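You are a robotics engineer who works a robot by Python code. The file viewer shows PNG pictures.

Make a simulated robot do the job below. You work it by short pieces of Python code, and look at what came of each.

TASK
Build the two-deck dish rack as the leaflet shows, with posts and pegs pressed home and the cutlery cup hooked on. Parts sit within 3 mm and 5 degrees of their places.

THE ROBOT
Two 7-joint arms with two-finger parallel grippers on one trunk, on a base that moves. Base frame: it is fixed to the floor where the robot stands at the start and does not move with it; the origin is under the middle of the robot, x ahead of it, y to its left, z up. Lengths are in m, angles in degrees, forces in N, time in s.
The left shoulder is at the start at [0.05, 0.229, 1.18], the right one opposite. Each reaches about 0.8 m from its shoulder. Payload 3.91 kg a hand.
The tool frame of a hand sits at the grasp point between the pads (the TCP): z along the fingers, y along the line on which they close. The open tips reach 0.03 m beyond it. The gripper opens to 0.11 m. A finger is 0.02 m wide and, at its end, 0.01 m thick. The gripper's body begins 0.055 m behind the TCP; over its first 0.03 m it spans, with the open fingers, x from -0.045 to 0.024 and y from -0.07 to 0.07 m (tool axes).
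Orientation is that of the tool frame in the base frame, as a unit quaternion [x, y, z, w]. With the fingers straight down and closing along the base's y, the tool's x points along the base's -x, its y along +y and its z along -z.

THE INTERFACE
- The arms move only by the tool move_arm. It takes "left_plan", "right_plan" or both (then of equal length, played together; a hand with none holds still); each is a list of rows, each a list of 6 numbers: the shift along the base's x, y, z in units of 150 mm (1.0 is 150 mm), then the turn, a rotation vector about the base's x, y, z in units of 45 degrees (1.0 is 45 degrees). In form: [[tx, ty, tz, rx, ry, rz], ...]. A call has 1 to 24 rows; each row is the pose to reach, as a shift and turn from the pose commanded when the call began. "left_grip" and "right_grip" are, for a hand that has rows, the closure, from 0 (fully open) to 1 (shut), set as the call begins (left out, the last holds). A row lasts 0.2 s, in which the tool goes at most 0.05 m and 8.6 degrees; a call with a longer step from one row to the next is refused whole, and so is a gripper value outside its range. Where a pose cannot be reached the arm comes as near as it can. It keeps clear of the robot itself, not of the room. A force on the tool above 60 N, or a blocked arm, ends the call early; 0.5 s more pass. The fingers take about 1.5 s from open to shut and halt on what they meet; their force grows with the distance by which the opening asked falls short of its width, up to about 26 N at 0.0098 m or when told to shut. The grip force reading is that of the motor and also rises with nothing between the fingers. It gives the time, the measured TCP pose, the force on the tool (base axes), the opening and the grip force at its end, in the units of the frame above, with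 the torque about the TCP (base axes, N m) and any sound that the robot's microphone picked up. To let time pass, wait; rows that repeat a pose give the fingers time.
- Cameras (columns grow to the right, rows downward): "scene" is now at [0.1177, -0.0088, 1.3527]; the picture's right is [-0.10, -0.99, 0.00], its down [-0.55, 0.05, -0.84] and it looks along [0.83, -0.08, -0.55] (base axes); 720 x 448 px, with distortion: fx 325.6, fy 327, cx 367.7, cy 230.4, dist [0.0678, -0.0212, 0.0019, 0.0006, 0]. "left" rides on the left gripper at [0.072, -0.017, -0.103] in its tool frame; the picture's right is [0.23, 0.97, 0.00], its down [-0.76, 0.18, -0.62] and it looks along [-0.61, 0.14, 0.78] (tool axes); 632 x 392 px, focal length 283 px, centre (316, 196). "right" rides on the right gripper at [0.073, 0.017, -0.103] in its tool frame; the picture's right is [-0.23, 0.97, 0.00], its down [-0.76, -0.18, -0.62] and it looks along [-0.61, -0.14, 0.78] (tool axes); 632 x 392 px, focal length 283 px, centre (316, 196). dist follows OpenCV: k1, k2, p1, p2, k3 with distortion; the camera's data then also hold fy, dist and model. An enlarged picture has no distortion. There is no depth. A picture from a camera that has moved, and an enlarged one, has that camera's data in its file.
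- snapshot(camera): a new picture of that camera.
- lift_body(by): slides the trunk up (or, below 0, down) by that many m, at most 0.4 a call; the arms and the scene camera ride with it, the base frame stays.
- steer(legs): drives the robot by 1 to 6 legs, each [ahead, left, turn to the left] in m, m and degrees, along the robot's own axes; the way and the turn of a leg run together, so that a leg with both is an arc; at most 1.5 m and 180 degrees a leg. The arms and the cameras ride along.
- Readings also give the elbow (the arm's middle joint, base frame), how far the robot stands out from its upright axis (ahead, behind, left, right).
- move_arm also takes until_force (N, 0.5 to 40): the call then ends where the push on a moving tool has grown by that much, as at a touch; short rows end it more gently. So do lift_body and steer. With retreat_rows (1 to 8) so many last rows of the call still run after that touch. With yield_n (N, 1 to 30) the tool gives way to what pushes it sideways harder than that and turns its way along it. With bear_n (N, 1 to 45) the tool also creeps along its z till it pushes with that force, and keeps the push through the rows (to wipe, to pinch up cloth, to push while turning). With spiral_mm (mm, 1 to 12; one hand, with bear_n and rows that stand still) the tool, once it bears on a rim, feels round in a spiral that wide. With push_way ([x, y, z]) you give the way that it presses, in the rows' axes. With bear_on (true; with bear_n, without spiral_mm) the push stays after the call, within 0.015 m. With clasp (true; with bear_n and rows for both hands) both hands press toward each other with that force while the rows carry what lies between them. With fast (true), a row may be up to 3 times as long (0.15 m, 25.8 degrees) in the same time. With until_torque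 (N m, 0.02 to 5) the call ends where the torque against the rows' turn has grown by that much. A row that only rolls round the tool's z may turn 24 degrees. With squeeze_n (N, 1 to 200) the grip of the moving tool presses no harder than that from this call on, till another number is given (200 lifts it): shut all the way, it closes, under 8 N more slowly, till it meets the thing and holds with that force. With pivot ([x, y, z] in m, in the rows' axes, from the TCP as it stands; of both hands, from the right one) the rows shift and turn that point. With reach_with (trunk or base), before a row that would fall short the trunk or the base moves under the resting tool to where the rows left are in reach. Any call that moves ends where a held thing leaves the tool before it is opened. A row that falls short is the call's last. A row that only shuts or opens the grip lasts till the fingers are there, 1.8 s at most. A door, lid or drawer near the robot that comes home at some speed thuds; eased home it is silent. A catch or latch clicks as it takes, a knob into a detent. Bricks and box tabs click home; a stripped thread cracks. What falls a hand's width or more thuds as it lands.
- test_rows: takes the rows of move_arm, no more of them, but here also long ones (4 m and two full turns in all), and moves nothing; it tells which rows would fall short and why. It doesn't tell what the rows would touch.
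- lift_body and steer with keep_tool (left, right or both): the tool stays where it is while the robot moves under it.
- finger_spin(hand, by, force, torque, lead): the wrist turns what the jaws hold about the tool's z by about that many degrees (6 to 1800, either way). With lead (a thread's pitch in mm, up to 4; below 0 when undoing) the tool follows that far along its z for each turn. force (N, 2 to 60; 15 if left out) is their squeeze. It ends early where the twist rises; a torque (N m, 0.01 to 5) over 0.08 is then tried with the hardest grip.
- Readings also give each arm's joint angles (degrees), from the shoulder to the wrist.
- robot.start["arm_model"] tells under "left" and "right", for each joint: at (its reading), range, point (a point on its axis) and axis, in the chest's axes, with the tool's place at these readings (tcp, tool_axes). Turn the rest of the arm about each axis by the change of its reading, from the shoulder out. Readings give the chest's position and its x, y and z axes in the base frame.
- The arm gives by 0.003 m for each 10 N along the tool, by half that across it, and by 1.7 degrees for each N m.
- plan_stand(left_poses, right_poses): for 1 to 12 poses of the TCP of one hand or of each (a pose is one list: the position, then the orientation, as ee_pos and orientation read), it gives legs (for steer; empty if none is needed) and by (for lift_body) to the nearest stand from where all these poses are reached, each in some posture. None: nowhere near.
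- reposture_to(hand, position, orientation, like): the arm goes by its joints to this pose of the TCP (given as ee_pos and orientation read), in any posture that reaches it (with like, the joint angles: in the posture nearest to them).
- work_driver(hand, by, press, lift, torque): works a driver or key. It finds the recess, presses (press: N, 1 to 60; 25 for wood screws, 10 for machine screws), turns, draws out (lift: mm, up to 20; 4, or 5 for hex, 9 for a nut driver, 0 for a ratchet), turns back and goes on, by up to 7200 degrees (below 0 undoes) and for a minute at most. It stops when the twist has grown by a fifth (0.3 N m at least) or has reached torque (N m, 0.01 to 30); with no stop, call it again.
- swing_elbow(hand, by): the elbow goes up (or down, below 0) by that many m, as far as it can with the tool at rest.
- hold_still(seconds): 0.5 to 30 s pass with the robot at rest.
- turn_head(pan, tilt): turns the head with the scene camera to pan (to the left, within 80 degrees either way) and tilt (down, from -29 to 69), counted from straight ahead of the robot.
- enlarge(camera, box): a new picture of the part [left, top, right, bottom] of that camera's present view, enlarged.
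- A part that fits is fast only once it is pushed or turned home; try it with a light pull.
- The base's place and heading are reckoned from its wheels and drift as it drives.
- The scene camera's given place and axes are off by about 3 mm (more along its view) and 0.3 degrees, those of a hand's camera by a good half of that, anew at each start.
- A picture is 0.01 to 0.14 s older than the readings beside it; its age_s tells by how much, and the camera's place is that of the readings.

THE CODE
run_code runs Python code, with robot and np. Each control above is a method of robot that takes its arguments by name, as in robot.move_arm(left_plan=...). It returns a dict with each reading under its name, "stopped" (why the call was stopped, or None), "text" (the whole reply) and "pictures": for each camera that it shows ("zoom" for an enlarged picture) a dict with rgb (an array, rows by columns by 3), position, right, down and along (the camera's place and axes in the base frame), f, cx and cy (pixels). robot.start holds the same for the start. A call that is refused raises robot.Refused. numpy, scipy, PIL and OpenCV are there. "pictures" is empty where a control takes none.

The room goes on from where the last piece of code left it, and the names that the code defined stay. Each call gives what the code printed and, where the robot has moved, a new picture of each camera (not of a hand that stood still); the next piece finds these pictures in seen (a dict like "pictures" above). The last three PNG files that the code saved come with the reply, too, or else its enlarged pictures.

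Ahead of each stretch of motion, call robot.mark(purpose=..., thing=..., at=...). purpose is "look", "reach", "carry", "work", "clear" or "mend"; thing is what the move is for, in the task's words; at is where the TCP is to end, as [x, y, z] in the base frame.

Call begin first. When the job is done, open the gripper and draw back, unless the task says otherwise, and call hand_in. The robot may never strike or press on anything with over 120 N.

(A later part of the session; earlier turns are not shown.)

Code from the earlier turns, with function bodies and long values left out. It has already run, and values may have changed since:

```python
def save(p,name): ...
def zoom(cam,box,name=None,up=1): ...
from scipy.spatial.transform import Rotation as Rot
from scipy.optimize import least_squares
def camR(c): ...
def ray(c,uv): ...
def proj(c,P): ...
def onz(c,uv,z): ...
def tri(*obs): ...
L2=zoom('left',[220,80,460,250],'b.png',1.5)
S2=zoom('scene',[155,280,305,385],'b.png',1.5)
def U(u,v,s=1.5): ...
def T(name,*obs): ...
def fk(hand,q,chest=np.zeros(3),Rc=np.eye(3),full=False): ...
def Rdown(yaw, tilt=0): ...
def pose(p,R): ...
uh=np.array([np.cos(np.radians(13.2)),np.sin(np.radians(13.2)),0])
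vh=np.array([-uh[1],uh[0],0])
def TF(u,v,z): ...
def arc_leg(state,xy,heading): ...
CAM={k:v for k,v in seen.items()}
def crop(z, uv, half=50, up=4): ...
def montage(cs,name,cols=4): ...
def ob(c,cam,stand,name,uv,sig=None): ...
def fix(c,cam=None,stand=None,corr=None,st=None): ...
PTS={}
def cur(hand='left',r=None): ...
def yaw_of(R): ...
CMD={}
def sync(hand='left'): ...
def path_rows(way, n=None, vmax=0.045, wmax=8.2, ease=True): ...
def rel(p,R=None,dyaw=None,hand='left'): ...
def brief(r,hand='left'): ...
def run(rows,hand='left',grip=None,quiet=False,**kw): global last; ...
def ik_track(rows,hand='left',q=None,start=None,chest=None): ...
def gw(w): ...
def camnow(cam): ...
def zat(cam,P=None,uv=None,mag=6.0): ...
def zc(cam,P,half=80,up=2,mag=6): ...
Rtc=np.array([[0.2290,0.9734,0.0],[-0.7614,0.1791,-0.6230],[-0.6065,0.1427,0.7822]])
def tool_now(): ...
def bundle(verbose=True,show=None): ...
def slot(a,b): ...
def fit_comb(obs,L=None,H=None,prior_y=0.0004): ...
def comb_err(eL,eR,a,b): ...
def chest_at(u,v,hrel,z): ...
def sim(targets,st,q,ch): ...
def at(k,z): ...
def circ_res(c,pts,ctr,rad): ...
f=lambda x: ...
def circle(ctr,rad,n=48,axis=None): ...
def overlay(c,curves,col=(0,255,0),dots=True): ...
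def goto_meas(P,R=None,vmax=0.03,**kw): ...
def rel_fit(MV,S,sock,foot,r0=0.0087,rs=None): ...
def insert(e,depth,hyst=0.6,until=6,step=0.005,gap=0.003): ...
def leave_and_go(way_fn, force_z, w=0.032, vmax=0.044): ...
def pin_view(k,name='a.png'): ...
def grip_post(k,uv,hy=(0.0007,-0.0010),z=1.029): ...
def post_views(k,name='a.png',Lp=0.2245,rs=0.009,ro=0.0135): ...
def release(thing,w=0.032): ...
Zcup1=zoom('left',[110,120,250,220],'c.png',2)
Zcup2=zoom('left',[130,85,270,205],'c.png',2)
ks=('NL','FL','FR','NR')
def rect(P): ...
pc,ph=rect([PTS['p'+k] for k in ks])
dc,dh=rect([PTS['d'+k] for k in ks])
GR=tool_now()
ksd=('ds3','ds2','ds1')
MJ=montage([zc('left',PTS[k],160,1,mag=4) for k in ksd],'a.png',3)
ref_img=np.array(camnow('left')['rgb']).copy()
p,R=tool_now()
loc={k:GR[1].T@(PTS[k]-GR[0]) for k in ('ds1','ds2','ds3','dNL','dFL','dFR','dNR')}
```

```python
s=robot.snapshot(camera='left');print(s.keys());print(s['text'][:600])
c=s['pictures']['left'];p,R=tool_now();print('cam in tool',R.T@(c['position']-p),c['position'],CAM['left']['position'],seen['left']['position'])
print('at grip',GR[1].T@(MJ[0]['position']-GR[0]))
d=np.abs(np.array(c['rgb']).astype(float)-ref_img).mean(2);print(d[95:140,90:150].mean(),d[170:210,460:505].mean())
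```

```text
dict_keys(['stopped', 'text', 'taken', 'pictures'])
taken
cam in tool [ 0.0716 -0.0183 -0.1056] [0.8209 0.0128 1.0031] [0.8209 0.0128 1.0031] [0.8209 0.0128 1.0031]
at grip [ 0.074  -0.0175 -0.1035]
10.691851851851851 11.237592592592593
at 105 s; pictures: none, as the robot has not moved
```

```python
TCAM=np.array([0.0726,-0.0168,-0.1035])
def tool_now():
    c=camnow('left');p,Rq=cur();R=camR(c).T@Rtc
    u,s,vt=np.linalg.svd(R+Rq);R=u@vt
    return (p+np.array(c['position'])-R@TCAM)/2,R
Rcm=CMD['left'][1];y0=yaw_of(Rcm);dyaw=(ph-90)-dh;print('dyaw',dyaw)
way=[rel(TF(0.755,-0.11,1.01),dyaw=-8),rel(TF(0.722,-0.19,1.092),dyaw=-30),rel(TF(0.695,-0.46,1.098),dyaw=dyaw+7),rel([pc[0],pc[1],1.08],dyaw=dyaw),rel([pc[0],pc[1],1.061],dyaw=dyaw)]
rows=path_rows(way,vmax=0.036,wmax=6);print(len(rows))
# clearance of the deck's outline from the posts, the leaflet and the cup
a=np.array([np.cos(np.radians(dh)),np.sin(np.radians(dh)),0]);b=np.array([-a[1],a[0],0])
outl=np.array([a*s*0.171+b*t*0.121 for s in np.linspace(-1,1,15) for t in np.linspace(-1,1,11)])+[0,0,-0.038]
for row in rows:
    P=CMD['left'][0]+row[:3]*.15+Rot.from_rotvec(np.radians(row[3:]*45)).apply(outl)
    dpost=min(np.linalg.norm((P-PTS['p'+k])[:,:2],axis=1).min() for k in ks)
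    u,v=P@uh,P@vh;m=v<-0.27;dl=((0.845+(P[:,2]-0.80)*0.54)-u)[m].min() if m.any() else 9
    print('z %.3f post %.3f leaflet %.3f'%(P[0,2],dpost,dl),end=' | ')
print(robot.test_rows(left_plan=rows.tolist())['text'])
```

```text
dyaw -83.8344439915251
20
z 0.877 post 0.158 leaflet 9.000 | z 0.904 post 0.157 leaflet 9.000 | z 0.938 post 0.152 leaflet 9.000 | z 0.972 post 0.141 leaflet 9.000 | z 1.004 post 0.118 leaflet 0.077 | z 1.029 post 0.083 leaflet 0.100 | z 1.047 post 0.045 leaflet 0.121 | z 1.054 post 0.004 leaflet 0.119 | z 1.056 post 0.012 leaflet 0.089 | z 1.057 post 0.009 leaflet 0.065 | z 1.058 post 0.009 leaflet 0.074 | z 1.059 post 0.003 leaflet 0.084 | z 1.059 post 0.012 leaflet 0.096 | z 1.060 post 0.001 leaflet 0.110 | z 1.060 post 0.014 leaflet 0.124 | z 1.060 post 0.009 leaflet 0.138 | z 1.058 post 0.002 leaflet 0.150 | z 1.051 post 0.007 leaflet 0.158 | z 1.034 post 0.004 leaflet 0.152 | z 1.023 post 0.004 leaflet 0.146 | every row is in reach
at 105 s; pictures: scene
```

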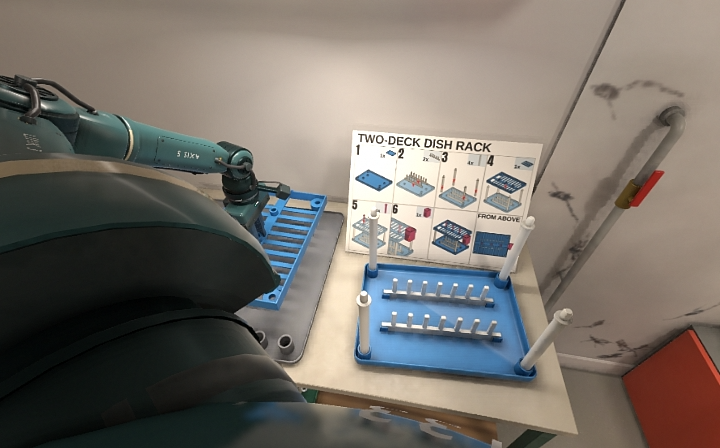

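```python
r=run(rows)
p,R=tool_now();print(p,R[:,2],yaw_of(R))
# deck corners after the quarter turn: its far end is now on the right
MAPD={'NL':'dNR','FL':'dNL','FR':'dFL','NR':'dFR'}
H={k:p+R@loc[MAPD[k]] for k in ks}
for k in ks: print(k,H[k]-PTS['p'+k])
MK=montage([zc('scene',H[k]-[0,0,0.012],160,1) for k in ks],'a.png',2)
MK=montage([overlay(zc('scene',H[k]-[0,0,0.010],120,2),[circle(H[k],.0073,16),circle(PTS['p'+k]-[0,0,0.0175],.012,24)]) for k in ks],'a.png',2)
cR=zc('right',H['NR']-[0,0,0.015],180,2,mag=3);save(overlay(cR,[circle(H['NR'],.0073,16),circle(PTS['pNR'],.0046,12)]),'b.png')
```

```text
t 109.5 stopped: None | pos [ 0.7903 -0.3652  1.0607] yaw 17.25 z-axis [-0.0017 -0.0023 -1.    ] 
  F [-0.7, -0.3, -2.7] M [-0.02, 0.04, -0.02] w 0.0207 gf 26.0 
  q [71.9, 44.9, -72.5, 101.4, -101.4, 96.8, -87.2] elbow [0.6974, -0.0834, 1.2171] chest [0.2825, -0.3841, 1.2857]
  > left joints allow a turn about the tool's z of: [80.0, -260.0]
[ 0.7906 -0.3656  1.0606] [-0.0026 -0.002  -1.    ] 17.20372990867554
NL [-0.002  -0.0013  0.0235]
FL [-0.0014 -0.0004  0.0227]
FR [-0.0003  0.0009  0.0225]
NR [-0.0001 -0.001   0.0231]
at 110 s; pictures: scene, left, a.png, b.png
```

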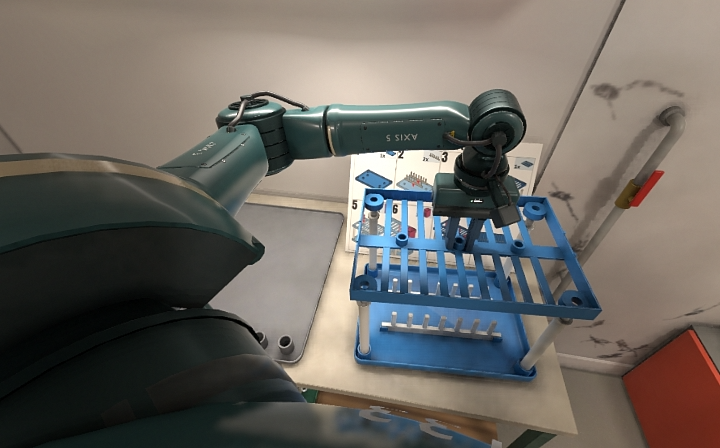

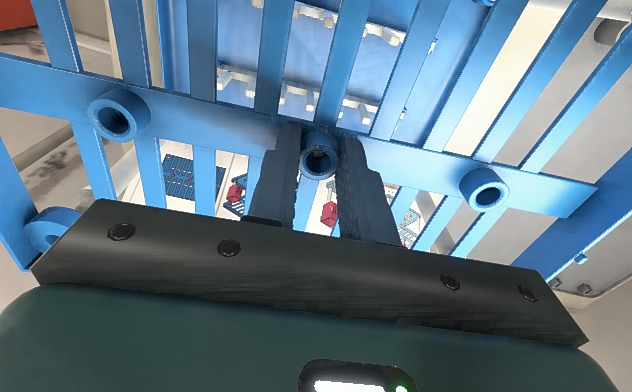

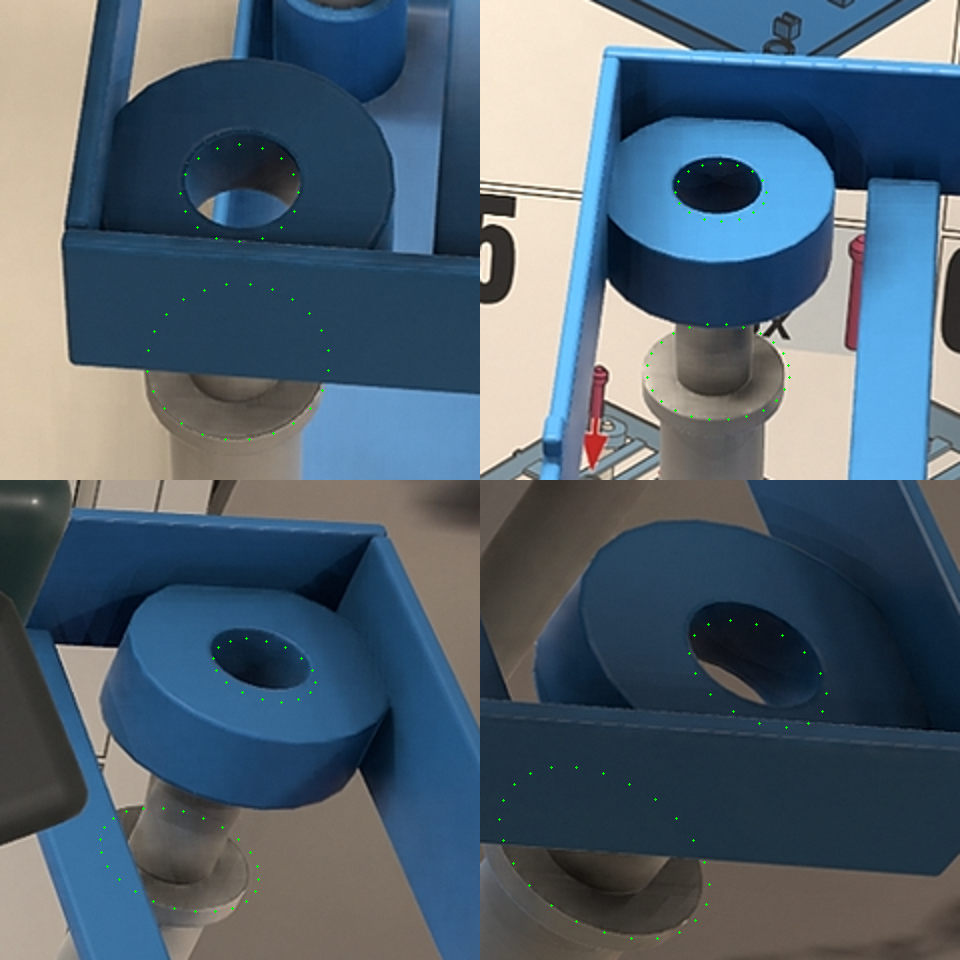

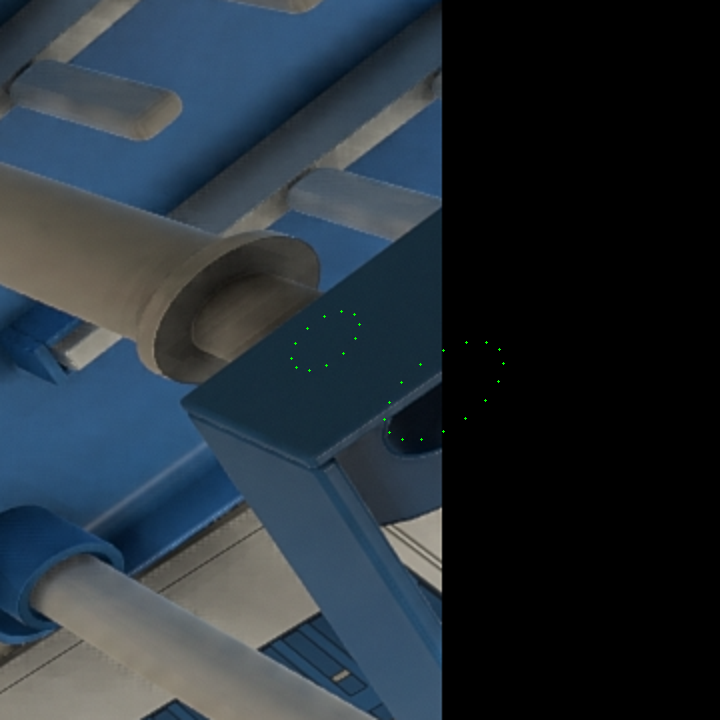

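```python
colpts={'NL':[(146,375),(165,412),(200,432),(240,437),(285,425),(315,400),(322,385)],
 'FL':[(643,375),(652,352),(660,403),(690,417),(715,420),(755,411),(778,393),(784,372),(772,347)],
 'FR':[(248,872),(240,848),(235,896),(205,909),(178,909),(125,808)],
 'NR':[(503,850),(520,882),(560,914),(610,933),(650,933),(685,918),(702,885),(699,862)]}
holes={'NL':(241,178),'FL':(717,185),'FR':(261,658),'NR':(756,655)}
zc_=0.9977;PINN={}
for k,c in zip(ks,MK):
    cf=fix(c);s=least_squares(lambda x:np.array(circ_res(cf,colpts[k],np.r_[x,zc_],0.0119))*1e3,PTS['p'+k][:2],x_scale=1e-3)
    PINN[k]=np.r_[s.x,1.0154];print(k,(s.x-PTS['p'+k][:2])*1e3,np.abs(s.fun).max().round(2))
pc2,ph2=rect([PINN[k] for k in ks])
cRf=fix(cR);s=least_squares(lambda x:np.array(circ_res(cRf,[(155,345),(170,300),(210,258),(265,236),(305,242),(319,270),(170,375),(200,383)],np.r_[x,zc_],0.0119))*1e3,PTS['pNR'][:2],x_scale=1e-3)
print('right cam collar',(s.x-PINN['NR'][:2])*1e3,np.abs(s.fun).max());cRf['position']=cRf['position']-np.r_[s.x-PINN['NR'][:2],0]
print('corner bottom',tri((fix(MK[3]),(941,875)),(cRf,(180,403))))
LOC={'NL':(-.1,.15),'FL':(.1,.15),'FR':(.1,-.15),'NR':(-.1,-.15)}
def deckpts(x):
    Rd=Rot.from_rotvec([x[4],x[5],0]).as_matrix()@Rot.from_rotvec([0,0,x[3]]).as_matrix()
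    return {k:x[:3]+Rd@np.r_[LOC[k],0] for k in ks}
for sz in (0.0012,0.02):
    def res(x):
        P=deckpts(x)
        return np.r_[np.concatenate([(proj(fix(c),P[k])-holes[k])/2 for k,c in zip(ks,MK)]),(x[2]-1.0383)/sz,x[4]/0.004,x[5]/0.004,(proj(cRf,P['NR']+0)-np.array([446,404]))/10]
    s=least_squares(res,[*pc[:2],1.038,np.radians(ph),0,0],x_scale=1e-3);x=s.x;P=deckpts(x)
    print('deck',x[:3],'heading %.2f'%np.degrees(x[3]),'tilt',np.degrees(x[4:]),'res',s.fun.round(1))
    print(' off',(x[:2]-pc2[:2])*1e3,'dyaw %.2f'%(np.degrees(x[3])-ph2),[((P[k]-PINN[k])[:2]*1e3).round(1) for k in ks])
```

```text
NL [0.0704 0.3833] 0.22
FL [-0.2086  0.687 ] 0.41
FR [0.2155 1.4521] 0.37
NR [0.1951 0.7783] 0.31
centre [ 0.7916 -0.3649  1.0154] sides 0.1996 0.2994 headings 17.04 17.05 -> 17.04
right cam collar [-0.5554 -1.4933] 0.3908757741292145
corner bottom (array([ 0.7291, -0.5631,  1.0264]), [0.33, 0.33])
deck [ 0.7923 -0.3654  1.0388] heading 17.37 tilt [-0.0779  0.2222] res [-0.1  0.5 -0.  -0.4  0.4  0.2 -0.4 -0.3  0.5 -0.3  1.  -0.6  0.2]
 off [ 0.7087 -0.5543] dyaw 0.33 [array([-0.3, -1.1]), array([-0. ,  0.1]), array([1.5, 0. ]), array([ 1.7, -1.2])]
deck [ 0.7923 -0.3654  1.0389] heading 17.37 tilt [-0.0733  0.2255] res [-0.1  0.5 -0.1 -0.5  0.4  0.1 -0.3 -0.3  0.  -0.3  1.  -0.6  0.1]
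 off [ 0.6704 -0.5538] dyaw 0.33 [array([-0.4, -1.1]), array([-0.1,  0.1]), array([1.4, 0. ]), array([ 1.7, -1.2])]
at 110 s; pictures: none, as the robot has not moved
```

```python
d=np.array([-0.0007,0.00055,0])
zs=[0.003,0.006,0.010,0.014,0.018,0.022,0.026,0.030,0.034,0.038];kk=[0.6]+[1]*20
pb=tool_now()[0]
r=run([np.r_[(d*k+[0,0,-z])/.15,0,0,-0.33*k/45] for k,z in zip(kk,zs)],until_force=7)
p,R=tool_now();print((p-pb)*1e3)
MK=montage([zc('scene',PINN[k]-[0,0,0.008],120,2) for k in ks],'a.png',2)
```

```text
t 112.0 stopped: stopped in row 10 (left hand): the force on the tool changed by as much as was asked; the commanded pose now lies on the row's line, as far along as the tool got | pos [ 0.7909 -0.3666  1.0338] yaw 16.79 z-axis [-0.0037 -0.0026 -1.    ] 
  F [-0.5, 0.0, -2.3] M [0.02, -0.01, -0.01] w 0.0207 gf 26.7 
  q [69.4, 44.8, -73.8, 100.6, -103.7, 93.9, -88.2] elbow [0.6935, -0.0805, 1.2075] chest [0.2824, -0.3842, 1.2856]
  > left joints allow a turn about the tool's z of: [80.0, -270.0]
  > stopped in row 10 (left hand): the force on the tool changed by as much as was asked; the commanded pose now lies on the row's line, as far along as the tool got
[  0.687   -0.2019 -26.5861]
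at 112 s; pictures: scene, left, a.png
```

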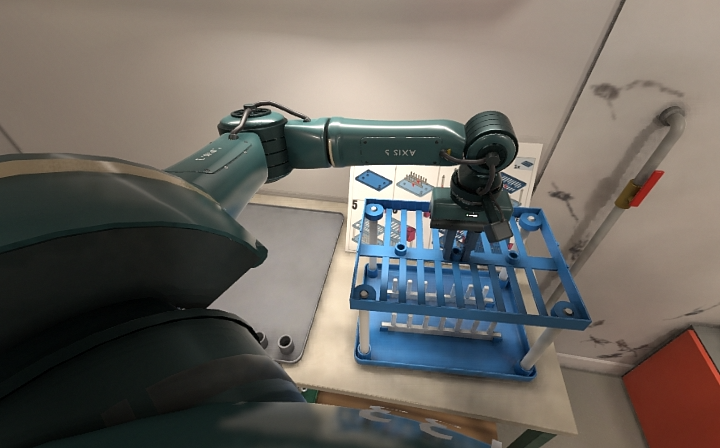

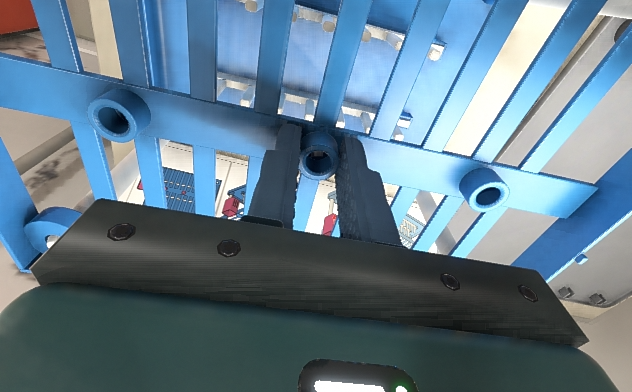

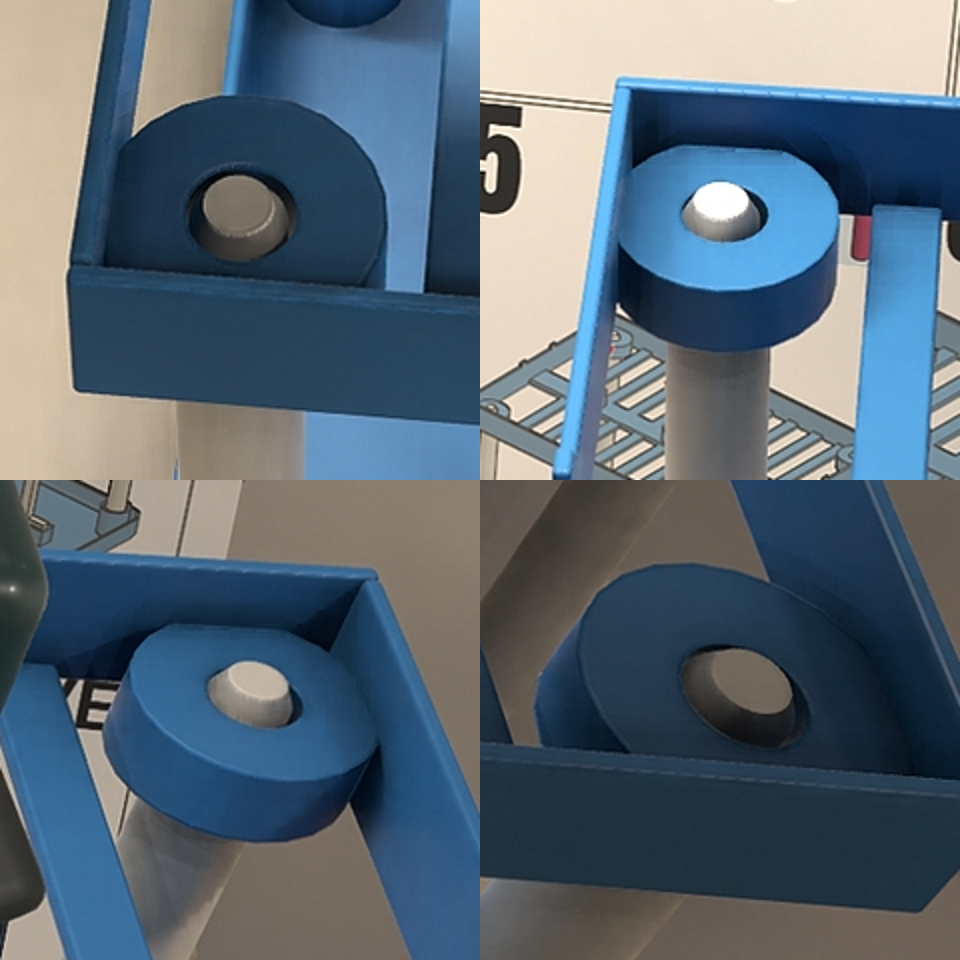

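```python
release('upper deck',w=0.034)
CMD['left']=tool_now()
p=CMD['left'][0];g=PTS['peg1'];YG=105.;R=Rdown(YG)
way=[rel(p+[0,0,0.03],dyaw=0),rel(p+[-0.01,0.035,0.055],dyaw=6),rel(TF(0.64,-0.16,1.08),R=Rdown(65)),rel([g[0]+0.012,g[1]-0.045,0.985],R=Rdown(101)),rel([g[0],g[1],0.928],R=R)]
rows=path_rows(way,vmax=0.044);print(len(rows))
tr=ik_track(rows)
for q,e,err in tr[::4]+tr[-1:]: print(q.round(0),e,round(err,4))
t=robot.test_rows(left_plan=rows.tolist())['text'];print(t)
assert t.startswith('every row')
robot.mark(purpose='reach',thing='first peg',at=list(at('peg1',0.897)))
r=run(rows)
def peg_view(k,name='a.png'):
    g=PTS[k];c1=zc('left',g-[0,0,0.008],160,2,mag=5);c2=zc('left',at(k,0.818),160,2,mag=6)
    return montage([overlay(c1,[circle(g,.005,24),circle(g-[0,0,.007],.009,36)]),overlay(c2,[circle(at(k,0.818),.011,24)])],name,2)
MF=peg_view('peg1')
MK=montage([zc('scene',PINN[k]-[0,0,0.008],120,2) for k in ks],'b.png',2)
```

```text
opened 0.0343 None [0.7, 0.4, 0.1]
20
[  71.   45.  -73.  101. -102.   96.  -88.] [ 0.6964 -0.0817  1.217 ] 0.0
[ 68.  73. -67. 121. -94.  95. -75.] [0.6175 0.0421 1.253 ] 0.0
[ 63. 110. -72. 129. -88.  79. -81.] [0.4511 0.1153 1.3313] 0.0
[ 65. 134. -90. 119. -83.  66. -94.] [0.3335 0.0985 1.3702] 0.0
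[  73.  135. -110.   93.  -78.   58. -106.] [0.3152 0.1004 1.338 ] 0.0
[  85.  128. -125.   73.  -74.   54. -114.] [0.3422 0.1128 1.2886] 0.0
every row is in reach
t 117.5 stopped: None | pos [0.522  0.2834 0.9272] yaw 104.79 z-axis [-0.0048  0.0037 -1.    ] 
  F [0.8, -0.5, -0.1] M [0.01, 0.01, 0.0] w 0.0343 gf 0.1 
  q [84.9, 127.6, -125.2, 73.2, -73.7, 54.0, -114.2] elbow [0.3475, 0.1137, 1.2893] chest [0.2831, -0.3844, 1.2841]
  > left joints allow a turn about the tool's z of: [60.0, -340.0]
at 117 s; pictures: scene, left, a.png, b.png
```

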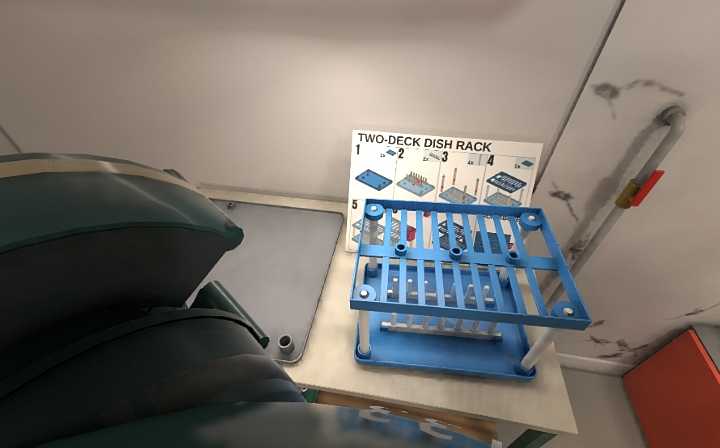

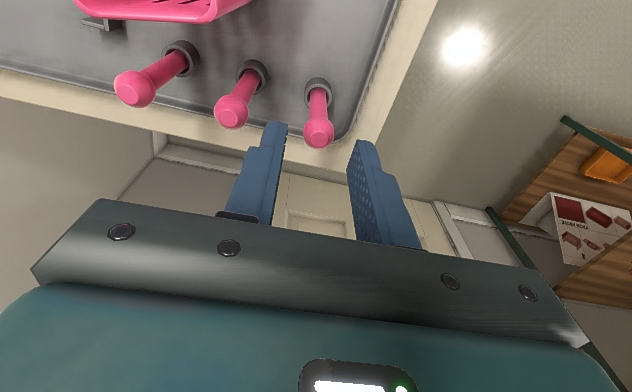

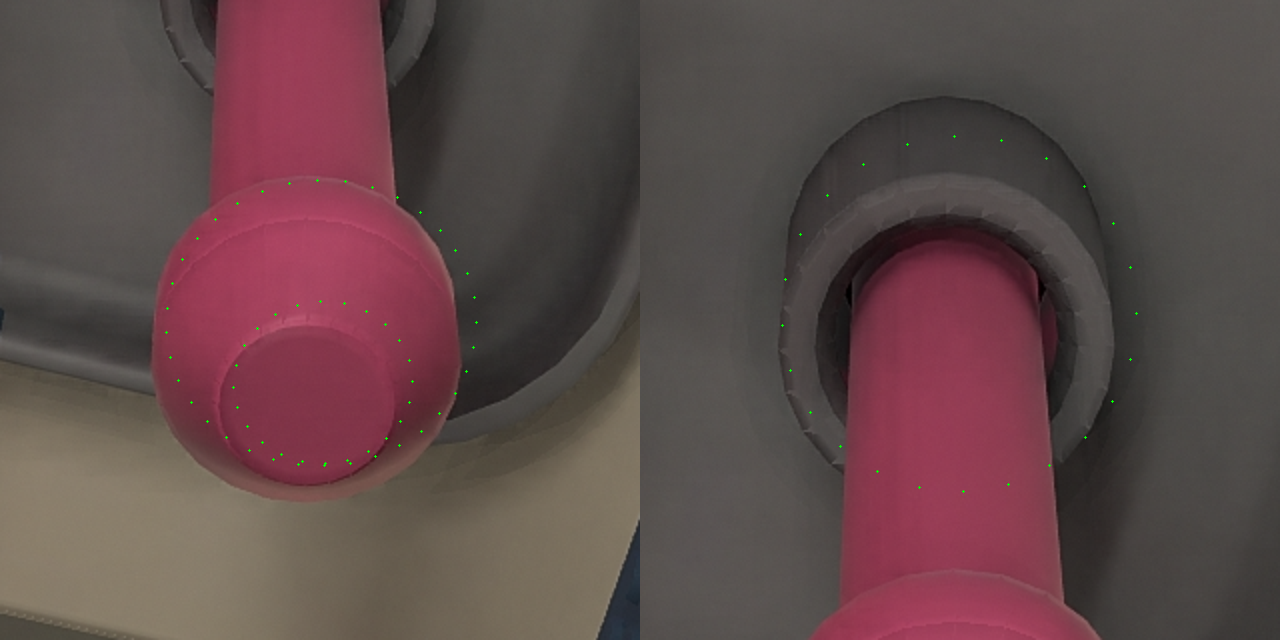

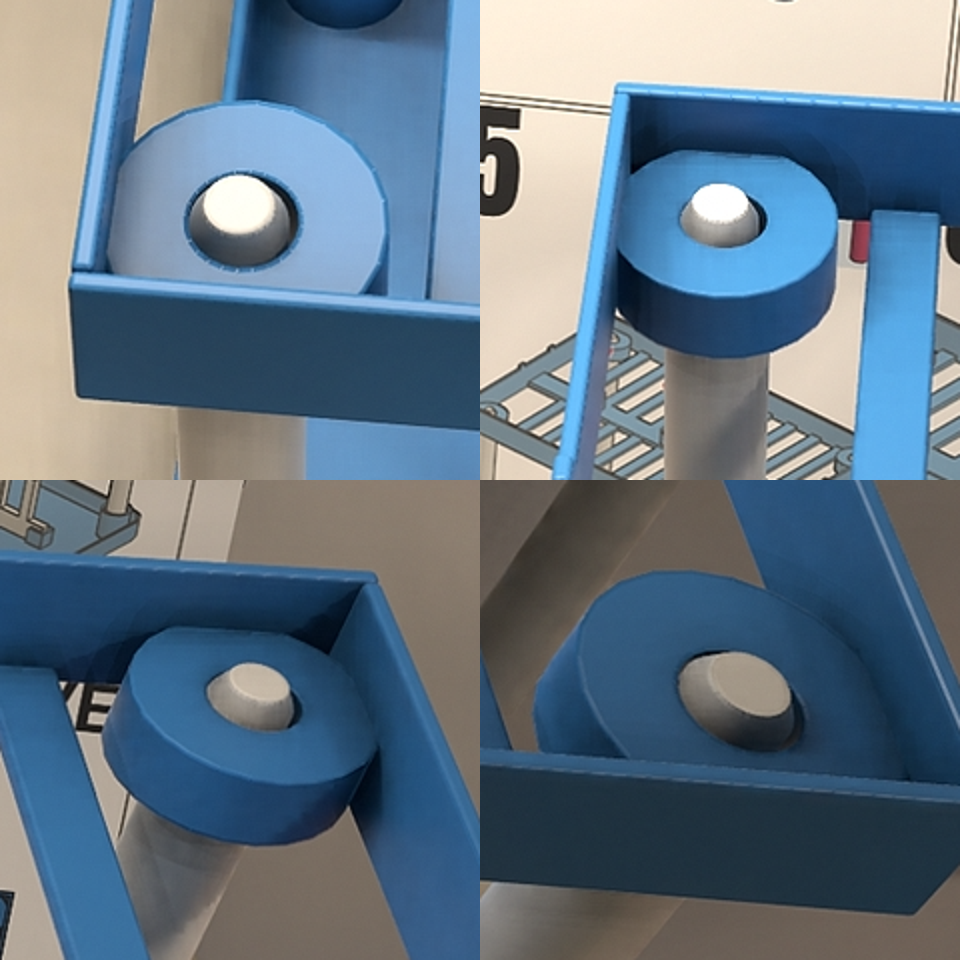

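```python
c=fix(MF[0]);zt=PTS['peg1'][2];top=onz(c,(306,405),zt);print('top',top,PTS['peg1'])
s=least_squares(lambda x:np.r_[circ_res(c,[(310,219),(235,238),(180,282),(385,238),(440,290),(153,350),(459,360),(305,501),(200,462),(415,462)],np.r_[top[:2],x[0]],x[1]),circ_res(c,[(312,177),(235,194),(385,194),(170,260),(440,255)],np.r_[top[:2],x[2]],x[1])]*1e3,[zt-.005,.009,zt-.01],x_scale=1e-3);print('band',s.x,s.fun.round(1))
c=fix(MF[1]);s=least_squares(lambda x:np.array(circ_res(c,[(779,340),(945,173),(1114,335),(825,225),(1065,222),(810,435),(1085,430)],np.r_[top[:2],x[0]],x[1]))*1e3,[.82,.011],x_scale=1e-3);print('holder',s.x,s.fun.round(1))
ML=montage([zc('left',PTS[k],120,1,mag=4) for k in('peg2','peg3')],'a.png',2)
dctr=np.r_[pc2[:2],1.0165];da=np.array([np.cos(np.radians(ph2)),np.sin(np.radians(ph2)),0]);db=np.array([-da[1],da[0],0])
SK={'sL':dctr+db*.095,'sM':dctr,'sR':dctr-db*.095}
MM=montage([overlay(zc('scene',SK[k],80,3),[circle(SK[k],.0105,24)]) for k in SK],'b.png',3)
```

```text
top [0.5221 0.2847 0.8845] [0.5219 0.2832 0.8845]
band [0.8797 0.0089 0.8737] [ 0.1 -0.1 -0.1  0.1  0.1 -0.1 -0.  -0.  -0.1  0.2 -0.  -0.1  0.2 -0.2  0. ]
holder [0.8187 0.0104] [-0.1 -0.   0.2 -0.1  0.1 -0.1  0.1]
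at 117 s; pictures: a.png, b.png
```

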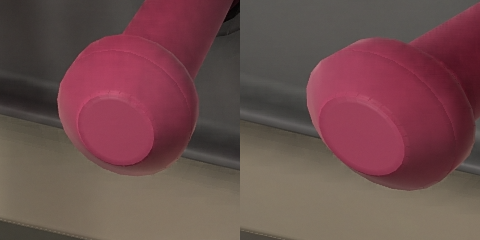

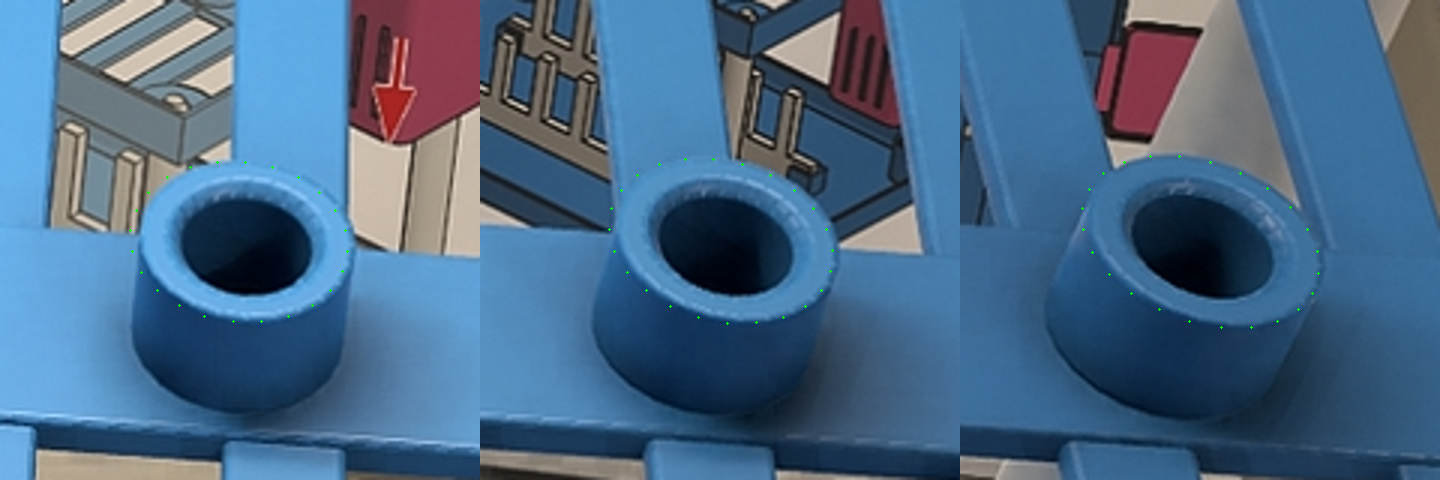

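```python
def tool_cam():
    c=camnow('left');R=tool_now()[1];return np.array(c['position'])-R@TCAM,R
def grip_peg(k,uv,z=0.892):
    top=onz(fix(MF[0]),uv,PTS[k][2]);pcam,R=tool_cam();pa=tool_now()[0]
    d=np.r_[top[:2]-pcam[:2],z-pa[2]];print('shift mm',d*1e3)
    rv=np.degrees(np.cross(R[:,2],[0,0,-1]))*0.7
    r=run(path_rows([np.r_[d,rv]],vmax=0.022),quiet=True);print(r['stopped'],cur()[0],r['left_force'])
    r=run([[0]*6],grip=1.0)
    pa=tool_now()[0];print('avg pos',pa,'cmd',CMD['left'][0]);return r
r=grip_peg('peg1',(306,405))
```

```text
shift mm [ -0.6486   0.387  -34.5279]
None [0.5203 0.2843 0.8927] [0.6, -0.6, 0.2]
t 120.0 stopped: None | pos [0.5208 0.2842 0.8924] yaw 104.63 z-axis [ 0.0056  0.0007 -1.    ] 
  F [-0.2, -0.2, 0.1] M [0.01, -0.04, 0.01] w 0.0165 gf 25.8 
  q [90.7, 126.3, -131.6, 69.6, -73.3, 51.5, -116.0] elbow [0.3494, 0.1136, 1.2643] chest [0.2831, -0.385, 1.2792]
  > left_mean force: [0.01, -0.27, -0.2]
  > right_mean force: [-0.17, 0.01, -0.08]
  > left joints allow a turn about the tool's z of: [50.0, -330.0]
avg pos [0.5213 0.2842 0.8927] cmd [0.5212 0.2835 0.8935]
at 120 s; pictures: scene, left
```

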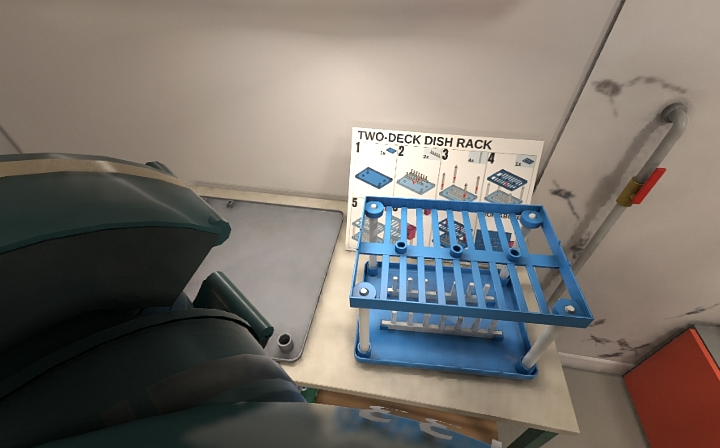

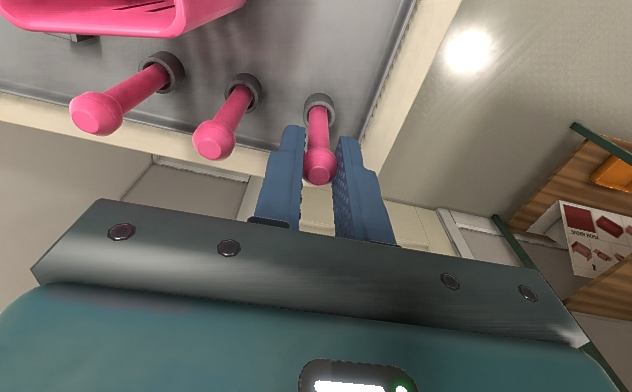

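```python
def carry_peg(sk,thing,hover=1.1135):
    p=CMD['left'][0];g=SK[sk];R=Rdown(YG);u0,v0=p@uh,p@vh
    way=[rel(p+[0,0,0.04],R=R),rel(TF(u0+0.005,v0-0.035,1.025),R=R),rel(TF(0.665,-0.2,1.135),R=R),rel(np.r_[(g+db*0.035)[:2],1.142],R=R),rel([g[0],g[1],1.126],R=R),rel([g[0],g[1],hover],R=R)]
    rows=path_rows(way,vmax=0.047);print(len(rows))
    t=robot.test_rows(left_plan=rows[:24].tolist())['text'];print(t);assert t.startswith('every row') and len(rows)<=24
    robot.mark(purpose='carry',thing=thing,at=[g[0],g[1],1.09])
    return run(rows)
def peg_views(k,name='a.png',Lp=0.0865):
    p,R=tool_now();b=p+R@[0,0,Lp];S=SK[k]
    cs=[zc('left',(b+S)/2,160,2,mag=5),zc('scene',(b+S)/2,80,4)]
    return montage([overlay(overlay(c,[circle(S,.0105,24)]),[circle(b,.006,24)],col=(255,255,0)) for c in cs],name,2)
CMD['left']=(CMD['left'][0],tool_now()[1])
r=carry_peg('sR','first peg')
MV=peg_views('sR')
```

```text
22
every row is in reach
t 124.9 stopped: None | pos [ 0.8195 -0.4542  1.113 ] yaw 105.27 z-axis [ 0.0004 -0.0028 -1.    ] 
  F [-0.4, 0.7, 0.3] M [-0.01, -0.03, -0.01] w 0.0165 gf 25.9 
  q [83.6, 28.1, -75.9, 82.7, -97.1, 100.1, 0.2] elbow [0.7217, -0.1743, 1.252] chest [0.2834, -0.3845, 1.2796]
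  > left joints allow a turn about the tool's z of: [170.0, -170.0]
at 125 s; pictures: scene, left, a.png
```

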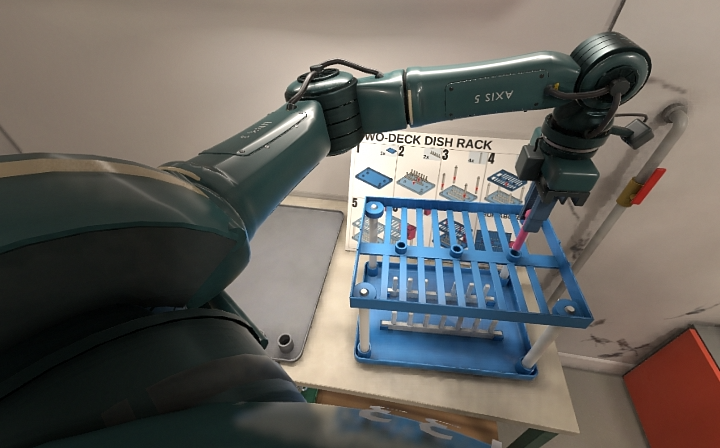

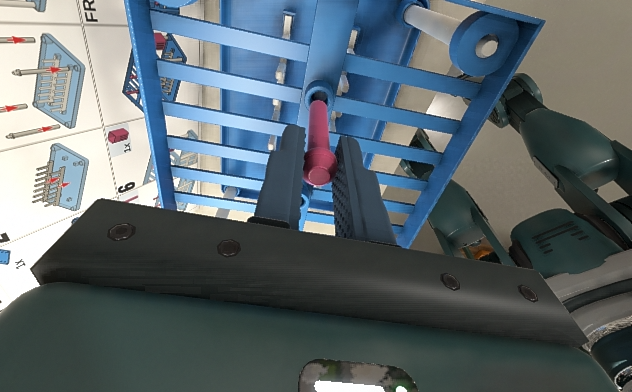

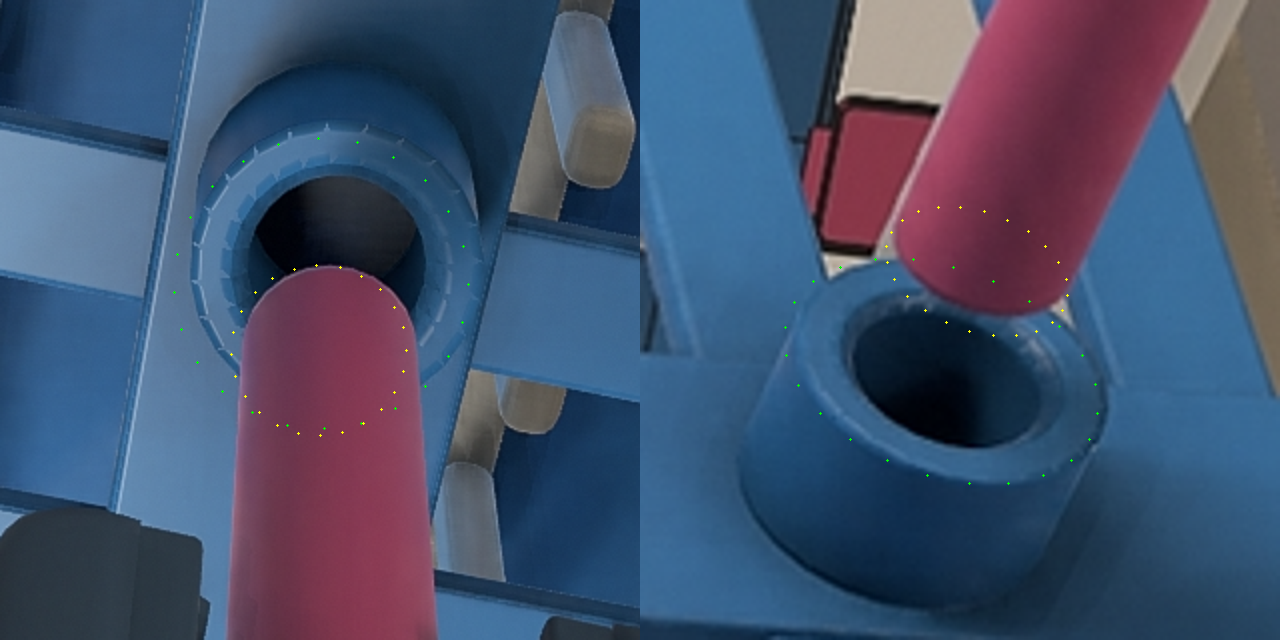

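```python
def rel_fit(MV,S,sock,foot,r0=0.0087,rs=None,ro=0.013):
    cs=[]
    for c,pts in zip(MV,sock):
        c=fix(c)
        s=least_squares(lambda x:np.array(circ_res(c,pts,np.r_[x[:2],S[2]],x[2]))*1e3,[*S[:2],ro],x_scale=1e-3)
        print(c['cam'],'socket off',((s.x[:2]-S[:2])*1e3).round(2),'r %.2f'%(s.x[2]*1e3),'res',np.abs(s.fun).max().round(2))
        c['position']=c['position']-np.r_[s.x[:2]-S[:2],0];cs.append(c)
    f=lambda x:np.r_[np.concatenate([circ_res(c,pts,x[:3],x[3]) for c,pts in zip(cs,foot)])*1e3,(x[3]-r0)*1e3*(10 if rs else .3)]
    s=least_squares(f,[*S[:2],S[2]+.01,r0],x_scale=1e-3)
    e=s.x[:3]-S;print('foot - socket mm',(e*1e3).round(2),'r %.2f'%(s.x[3]*1e3),'res',np.abs(s.fun).max().round(2))
    return e
e=rel_fit(MV,SK['sR'],
 [[(191,265),(203,205),(240,155),(290,128),(335,121),(405,138),(455,185),(483,265),(472,325),(425,385),(203,325),(238,376)],[(793,335),(805,295),(850,265),(808,390),(860,445),(930,478),(995,484),(1065,465),(1106,410),(1095,360)]],
 [[(245,335),(258,302),(290,275),(330,265),(372,275),(402,303),(415,340)],[(896,240),(903,268),(935,295),(980,313),(1020,316),(1050,307),(1067,288)]],r0=0.006,ro=0.0105)
```

```text
left socket off [-0.37 -1.56] r 10.47 res 0.2
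scene socket off [ 0.18 -0.41] r 10.57 res 0.3
foot - socket mm [-0.05  1.28 11.71] r 5.83 res 0.17
at 125 s; pictures: none, as the robot has not moved
```

```python
def insert_peg(e,until=14):
    d=np.r_[-e[:2],0];h=e[2]-0.003
    zs=[h*0.4,h*0.8,h]+list(h+np.arange(0.004,0.034,0.004));kk=[0.6,1]+[1]*20
    pb=tool_now()[0]
    r=run([np.r_[(d*k+[0,0,-z])/.15,0,0,0] for k,z in zip(kk,zs)],until_force=until)
    p=tool_now()[0];print('below rim mm %.1f'%((pb[2]-p[2]-e[2])*1e3),'moved',(p-pb)*1e3);return r
robot.mark(purpose='work',thing='first peg',at=[SK['sR'][0],SK['sR'][1],1.088])
r=insert_peg(e)
MV=peg_views('sR')
```

```text
t 127.4 stopped: stopped in row 10 (left hand): the force on the tool changed by as much as was asked; the commanded pose now lies on the row's line, as far along as the tool got | pos [ 0.8205 -0.4571  1.0879] yaw 105.11 z-axis [-0.0012 -0.0016 -1.    ] 
  F [-0.1, -0.3, 1.9] M [-0.03, -0.04, -0.01] w 0.0165 gf 26.2 
  q [81.3, 28.0, -77.0, 82.4, -98.7, 97.6, -0.1] elbow [0.7205, -0.175, 1.2403] chest [0.2833, -0.3845, 1.2795]
  > left joints allow a turn about the tool's z of: [170.0, -170.0]
  > heard: snap
  > stopped in row 10 (left hand): the force on the tool changed by as much as was asked; the commanded pose now lies on the row's line, as far along as the tool got
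below rim mm 13.5 moved [  1.1647  -1.8416 -25.2511]
at 127 s; pictures: scene, left, a.png
```

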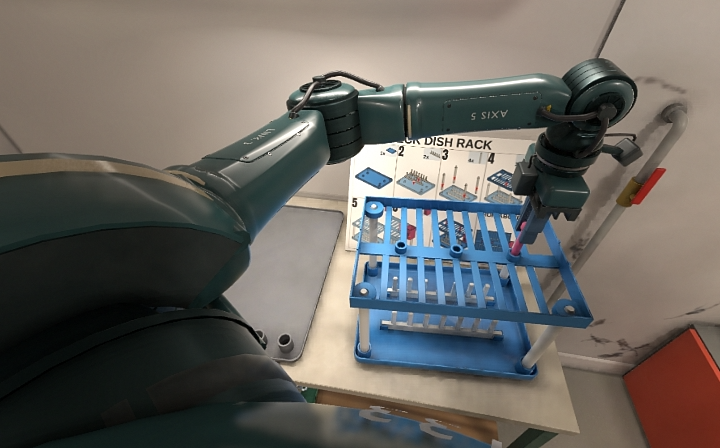

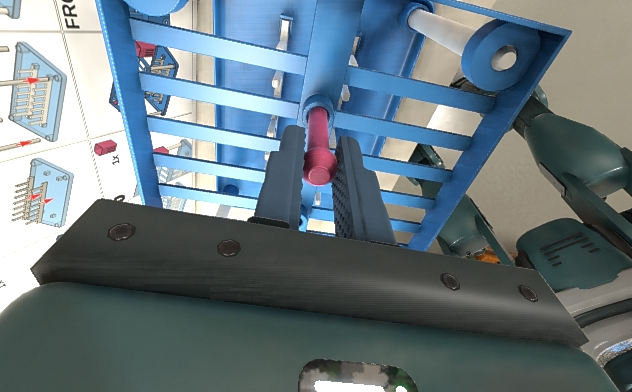

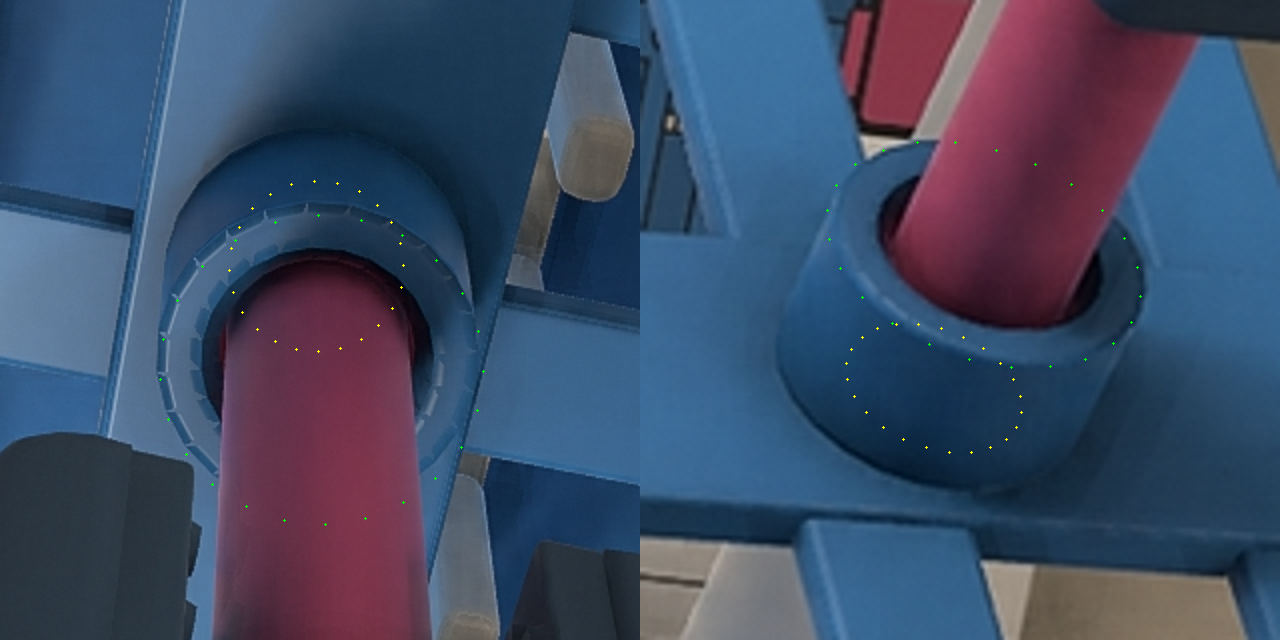

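```python
for n,o in {'hTOR':[(Zcup1,'left','B',U(726,557,2)),(Zcup2,'left','B',U(676,457,2)),(S2,'scene','0',U(557,116)),(L2,'left','0',U(468,311))],
 'hTOL':[(Zcup2,'left','B',U(658,645,2)),(S2,'scene','0',U(417,168)),(L2,'left','0',U(577,290))],
 'hTIR':[(Zcup1,'left','B',U(673,548,2)),(Zcup2,'left','B',U(629,448,2)),(S2,'scene','0',U(551,100)),(L2,'left','0',U(470,329))],
 'hTIL':[(Zcup2,'left','B',U(612,637,2)),(S2,'scene','0',U(413,147)),(L2,'left','0',U(579,307))],
 'hBOR':[(Zcup1,'left','B',U(764,491,2)),(Zcup2,'left','B',U(707,408,2)),(S2,'scene','0',U(570,158)),(L2,'left','0',U(466,286))],
 'hBOL':[(S2,'scene','0',U(434,208)),(L2,'left','0',U(571,268))]}.items():
    P,e_=tri(*[(fix(c,cam,st),uv) for c,cam,st,uv in o]);PTS[n]=P;print(n,P,e_)
cz=fix(Zcup2,'left','B');zr=(PTS['hTIR'][2]+PTS['hTIL'][2])/2
rim={'far':[(268,320),(272,430),(279,570)],'right':[(320,280),(450,317),(590,355)],'hook':[(634,410),(610,655)],'left':[(335,630),(450,663),(560,688)]}
rimP={k:np.array([onz(cz,U(*uv,2),zr) for uv in v]) for k,v in rim.items()}
d=rimP['far'][-1]-rimP['far'][0];hc=np.degrees(np.arctan2(d[1],d[0]));d2=PTS['hTOL']-PTS['hTOR'];d3=rimP['right'][0]-rimP['right'][-1]
print('headings',hc,np.degrees(np.arctan2(d2[1],d2[0])),np.degrees(np.arctan2(d3[1],d3[0]))+90)
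cb=np.array([np.cos(np.radians(hc)),np.sin(np.radians(hc)),0]);ca=np.array([cb[1],-cb[0],0])
for k,v in rimP.items(): print(k,(v@ca).round(4),(v@cb).round(4))
for n in('hTOR','hTOL','hTIR','hTIL','hBOR','peg1','peg2','peg3'): print(n,round(PTS[n]@ca,4),round(PTS[n]@cb,4))
```

```text
hTOR [0.6018 0.2002 0.896 ] [0.79, 0.58, 0.65, 0.12]
hTOL [0.5848 0.2362 0.8951] [0.73, 0.62, 0.22]
hTIR [0.6084 0.2031 0.8969] [0.82, 0.51, 0.9, 0.48]
hTIL [0.5916 0.2391 0.8964] [0.87, 0.7, 0.88]
hBOR [0.6016 0.2003 0.8787] [0.78, 0.48, 0.9, 0.11]
hBOL [0.5867 0.2368 0.8759] [0.71, 0.71]
headings 114.88013591749835 115.215655203398 114.90098231459821
far [0.6932 0.6933 0.6932] [-0.0772 -0.0567 -0.028 ]
right [0.6853 0.6662 0.6451] [-0.0869 -0.0867 -0.0869]
hook [0.6378 0.638 ] [-0.079  -0.0274]
left [0.6843 0.665  0.646 ] [-0.0177 -0.0165 -0.0169]
hTOR 0.6302 -0.0716
hTOL 0.6299 -0.0317
hTIR 0.6374 -0.0717
hTIL 0.6372 -0.032
hBOR 0.6301 -0.0714
peg1 0.5926 0.0373
peg2 0.6415 0.0273
peg3 0.6907 0.0168
at 127 s; pictures: none, as the robot has not moved
```

```python
def to_peg(k,thing):
    CMD['left']=tool_now()
    p=CMD['left'][0];g=PTS[k];R=Rdown(YG);u1,v1=g@uh,g@vh
    way=[rel(p+[0,0,0.028],R=R),rel(p+db*0.025+[0,0,0.048],R=R),rel(TF(0.665,-0.2,1.115),R=R),rel(TF(u1,v1-0.03,0.985),R=R),rel([g[0],g[1],0.93],R=R)]
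    rows=path_rows(way,vmax=0.047);print(len(rows))
    t=robot.test_rows(left_plan=rows.tolist())['text'];print(t);assert t.startswith('every row')
    robot.mark(purpose='reach',thing=thing,at=list(at(k,0.892)))
    return run(rows)
release('first peg',w=0.034)
r=to_peg('peg2','second peg')
MF=peg_view('peg2')
```

```text
opened 0.0334 None [-0.2, 0.2, 0.0]
21
every row is in reach
t 132.6 stopped: None | pos [0.569  0.2954 0.9304] yaw 105.27 z-axis [-0.0004  0.0028 -1.    ] 
  F [-0.1, 1.1, 0.1] M [0.02, 0.0, 0.0] w 0.0334 gf 0.1 
  q [97.7, 124.1, -123.0, 65.8, -82.8, 64.0, -111.9] elbow [0.3656, 0.1131, 1.2501] chest [0.2841, -0.3855, 1.2823]
  > left joints allow a turn about the tool's z of: [60.0, -290.0]
at 133 s; pictures: scene, left, a.png
```

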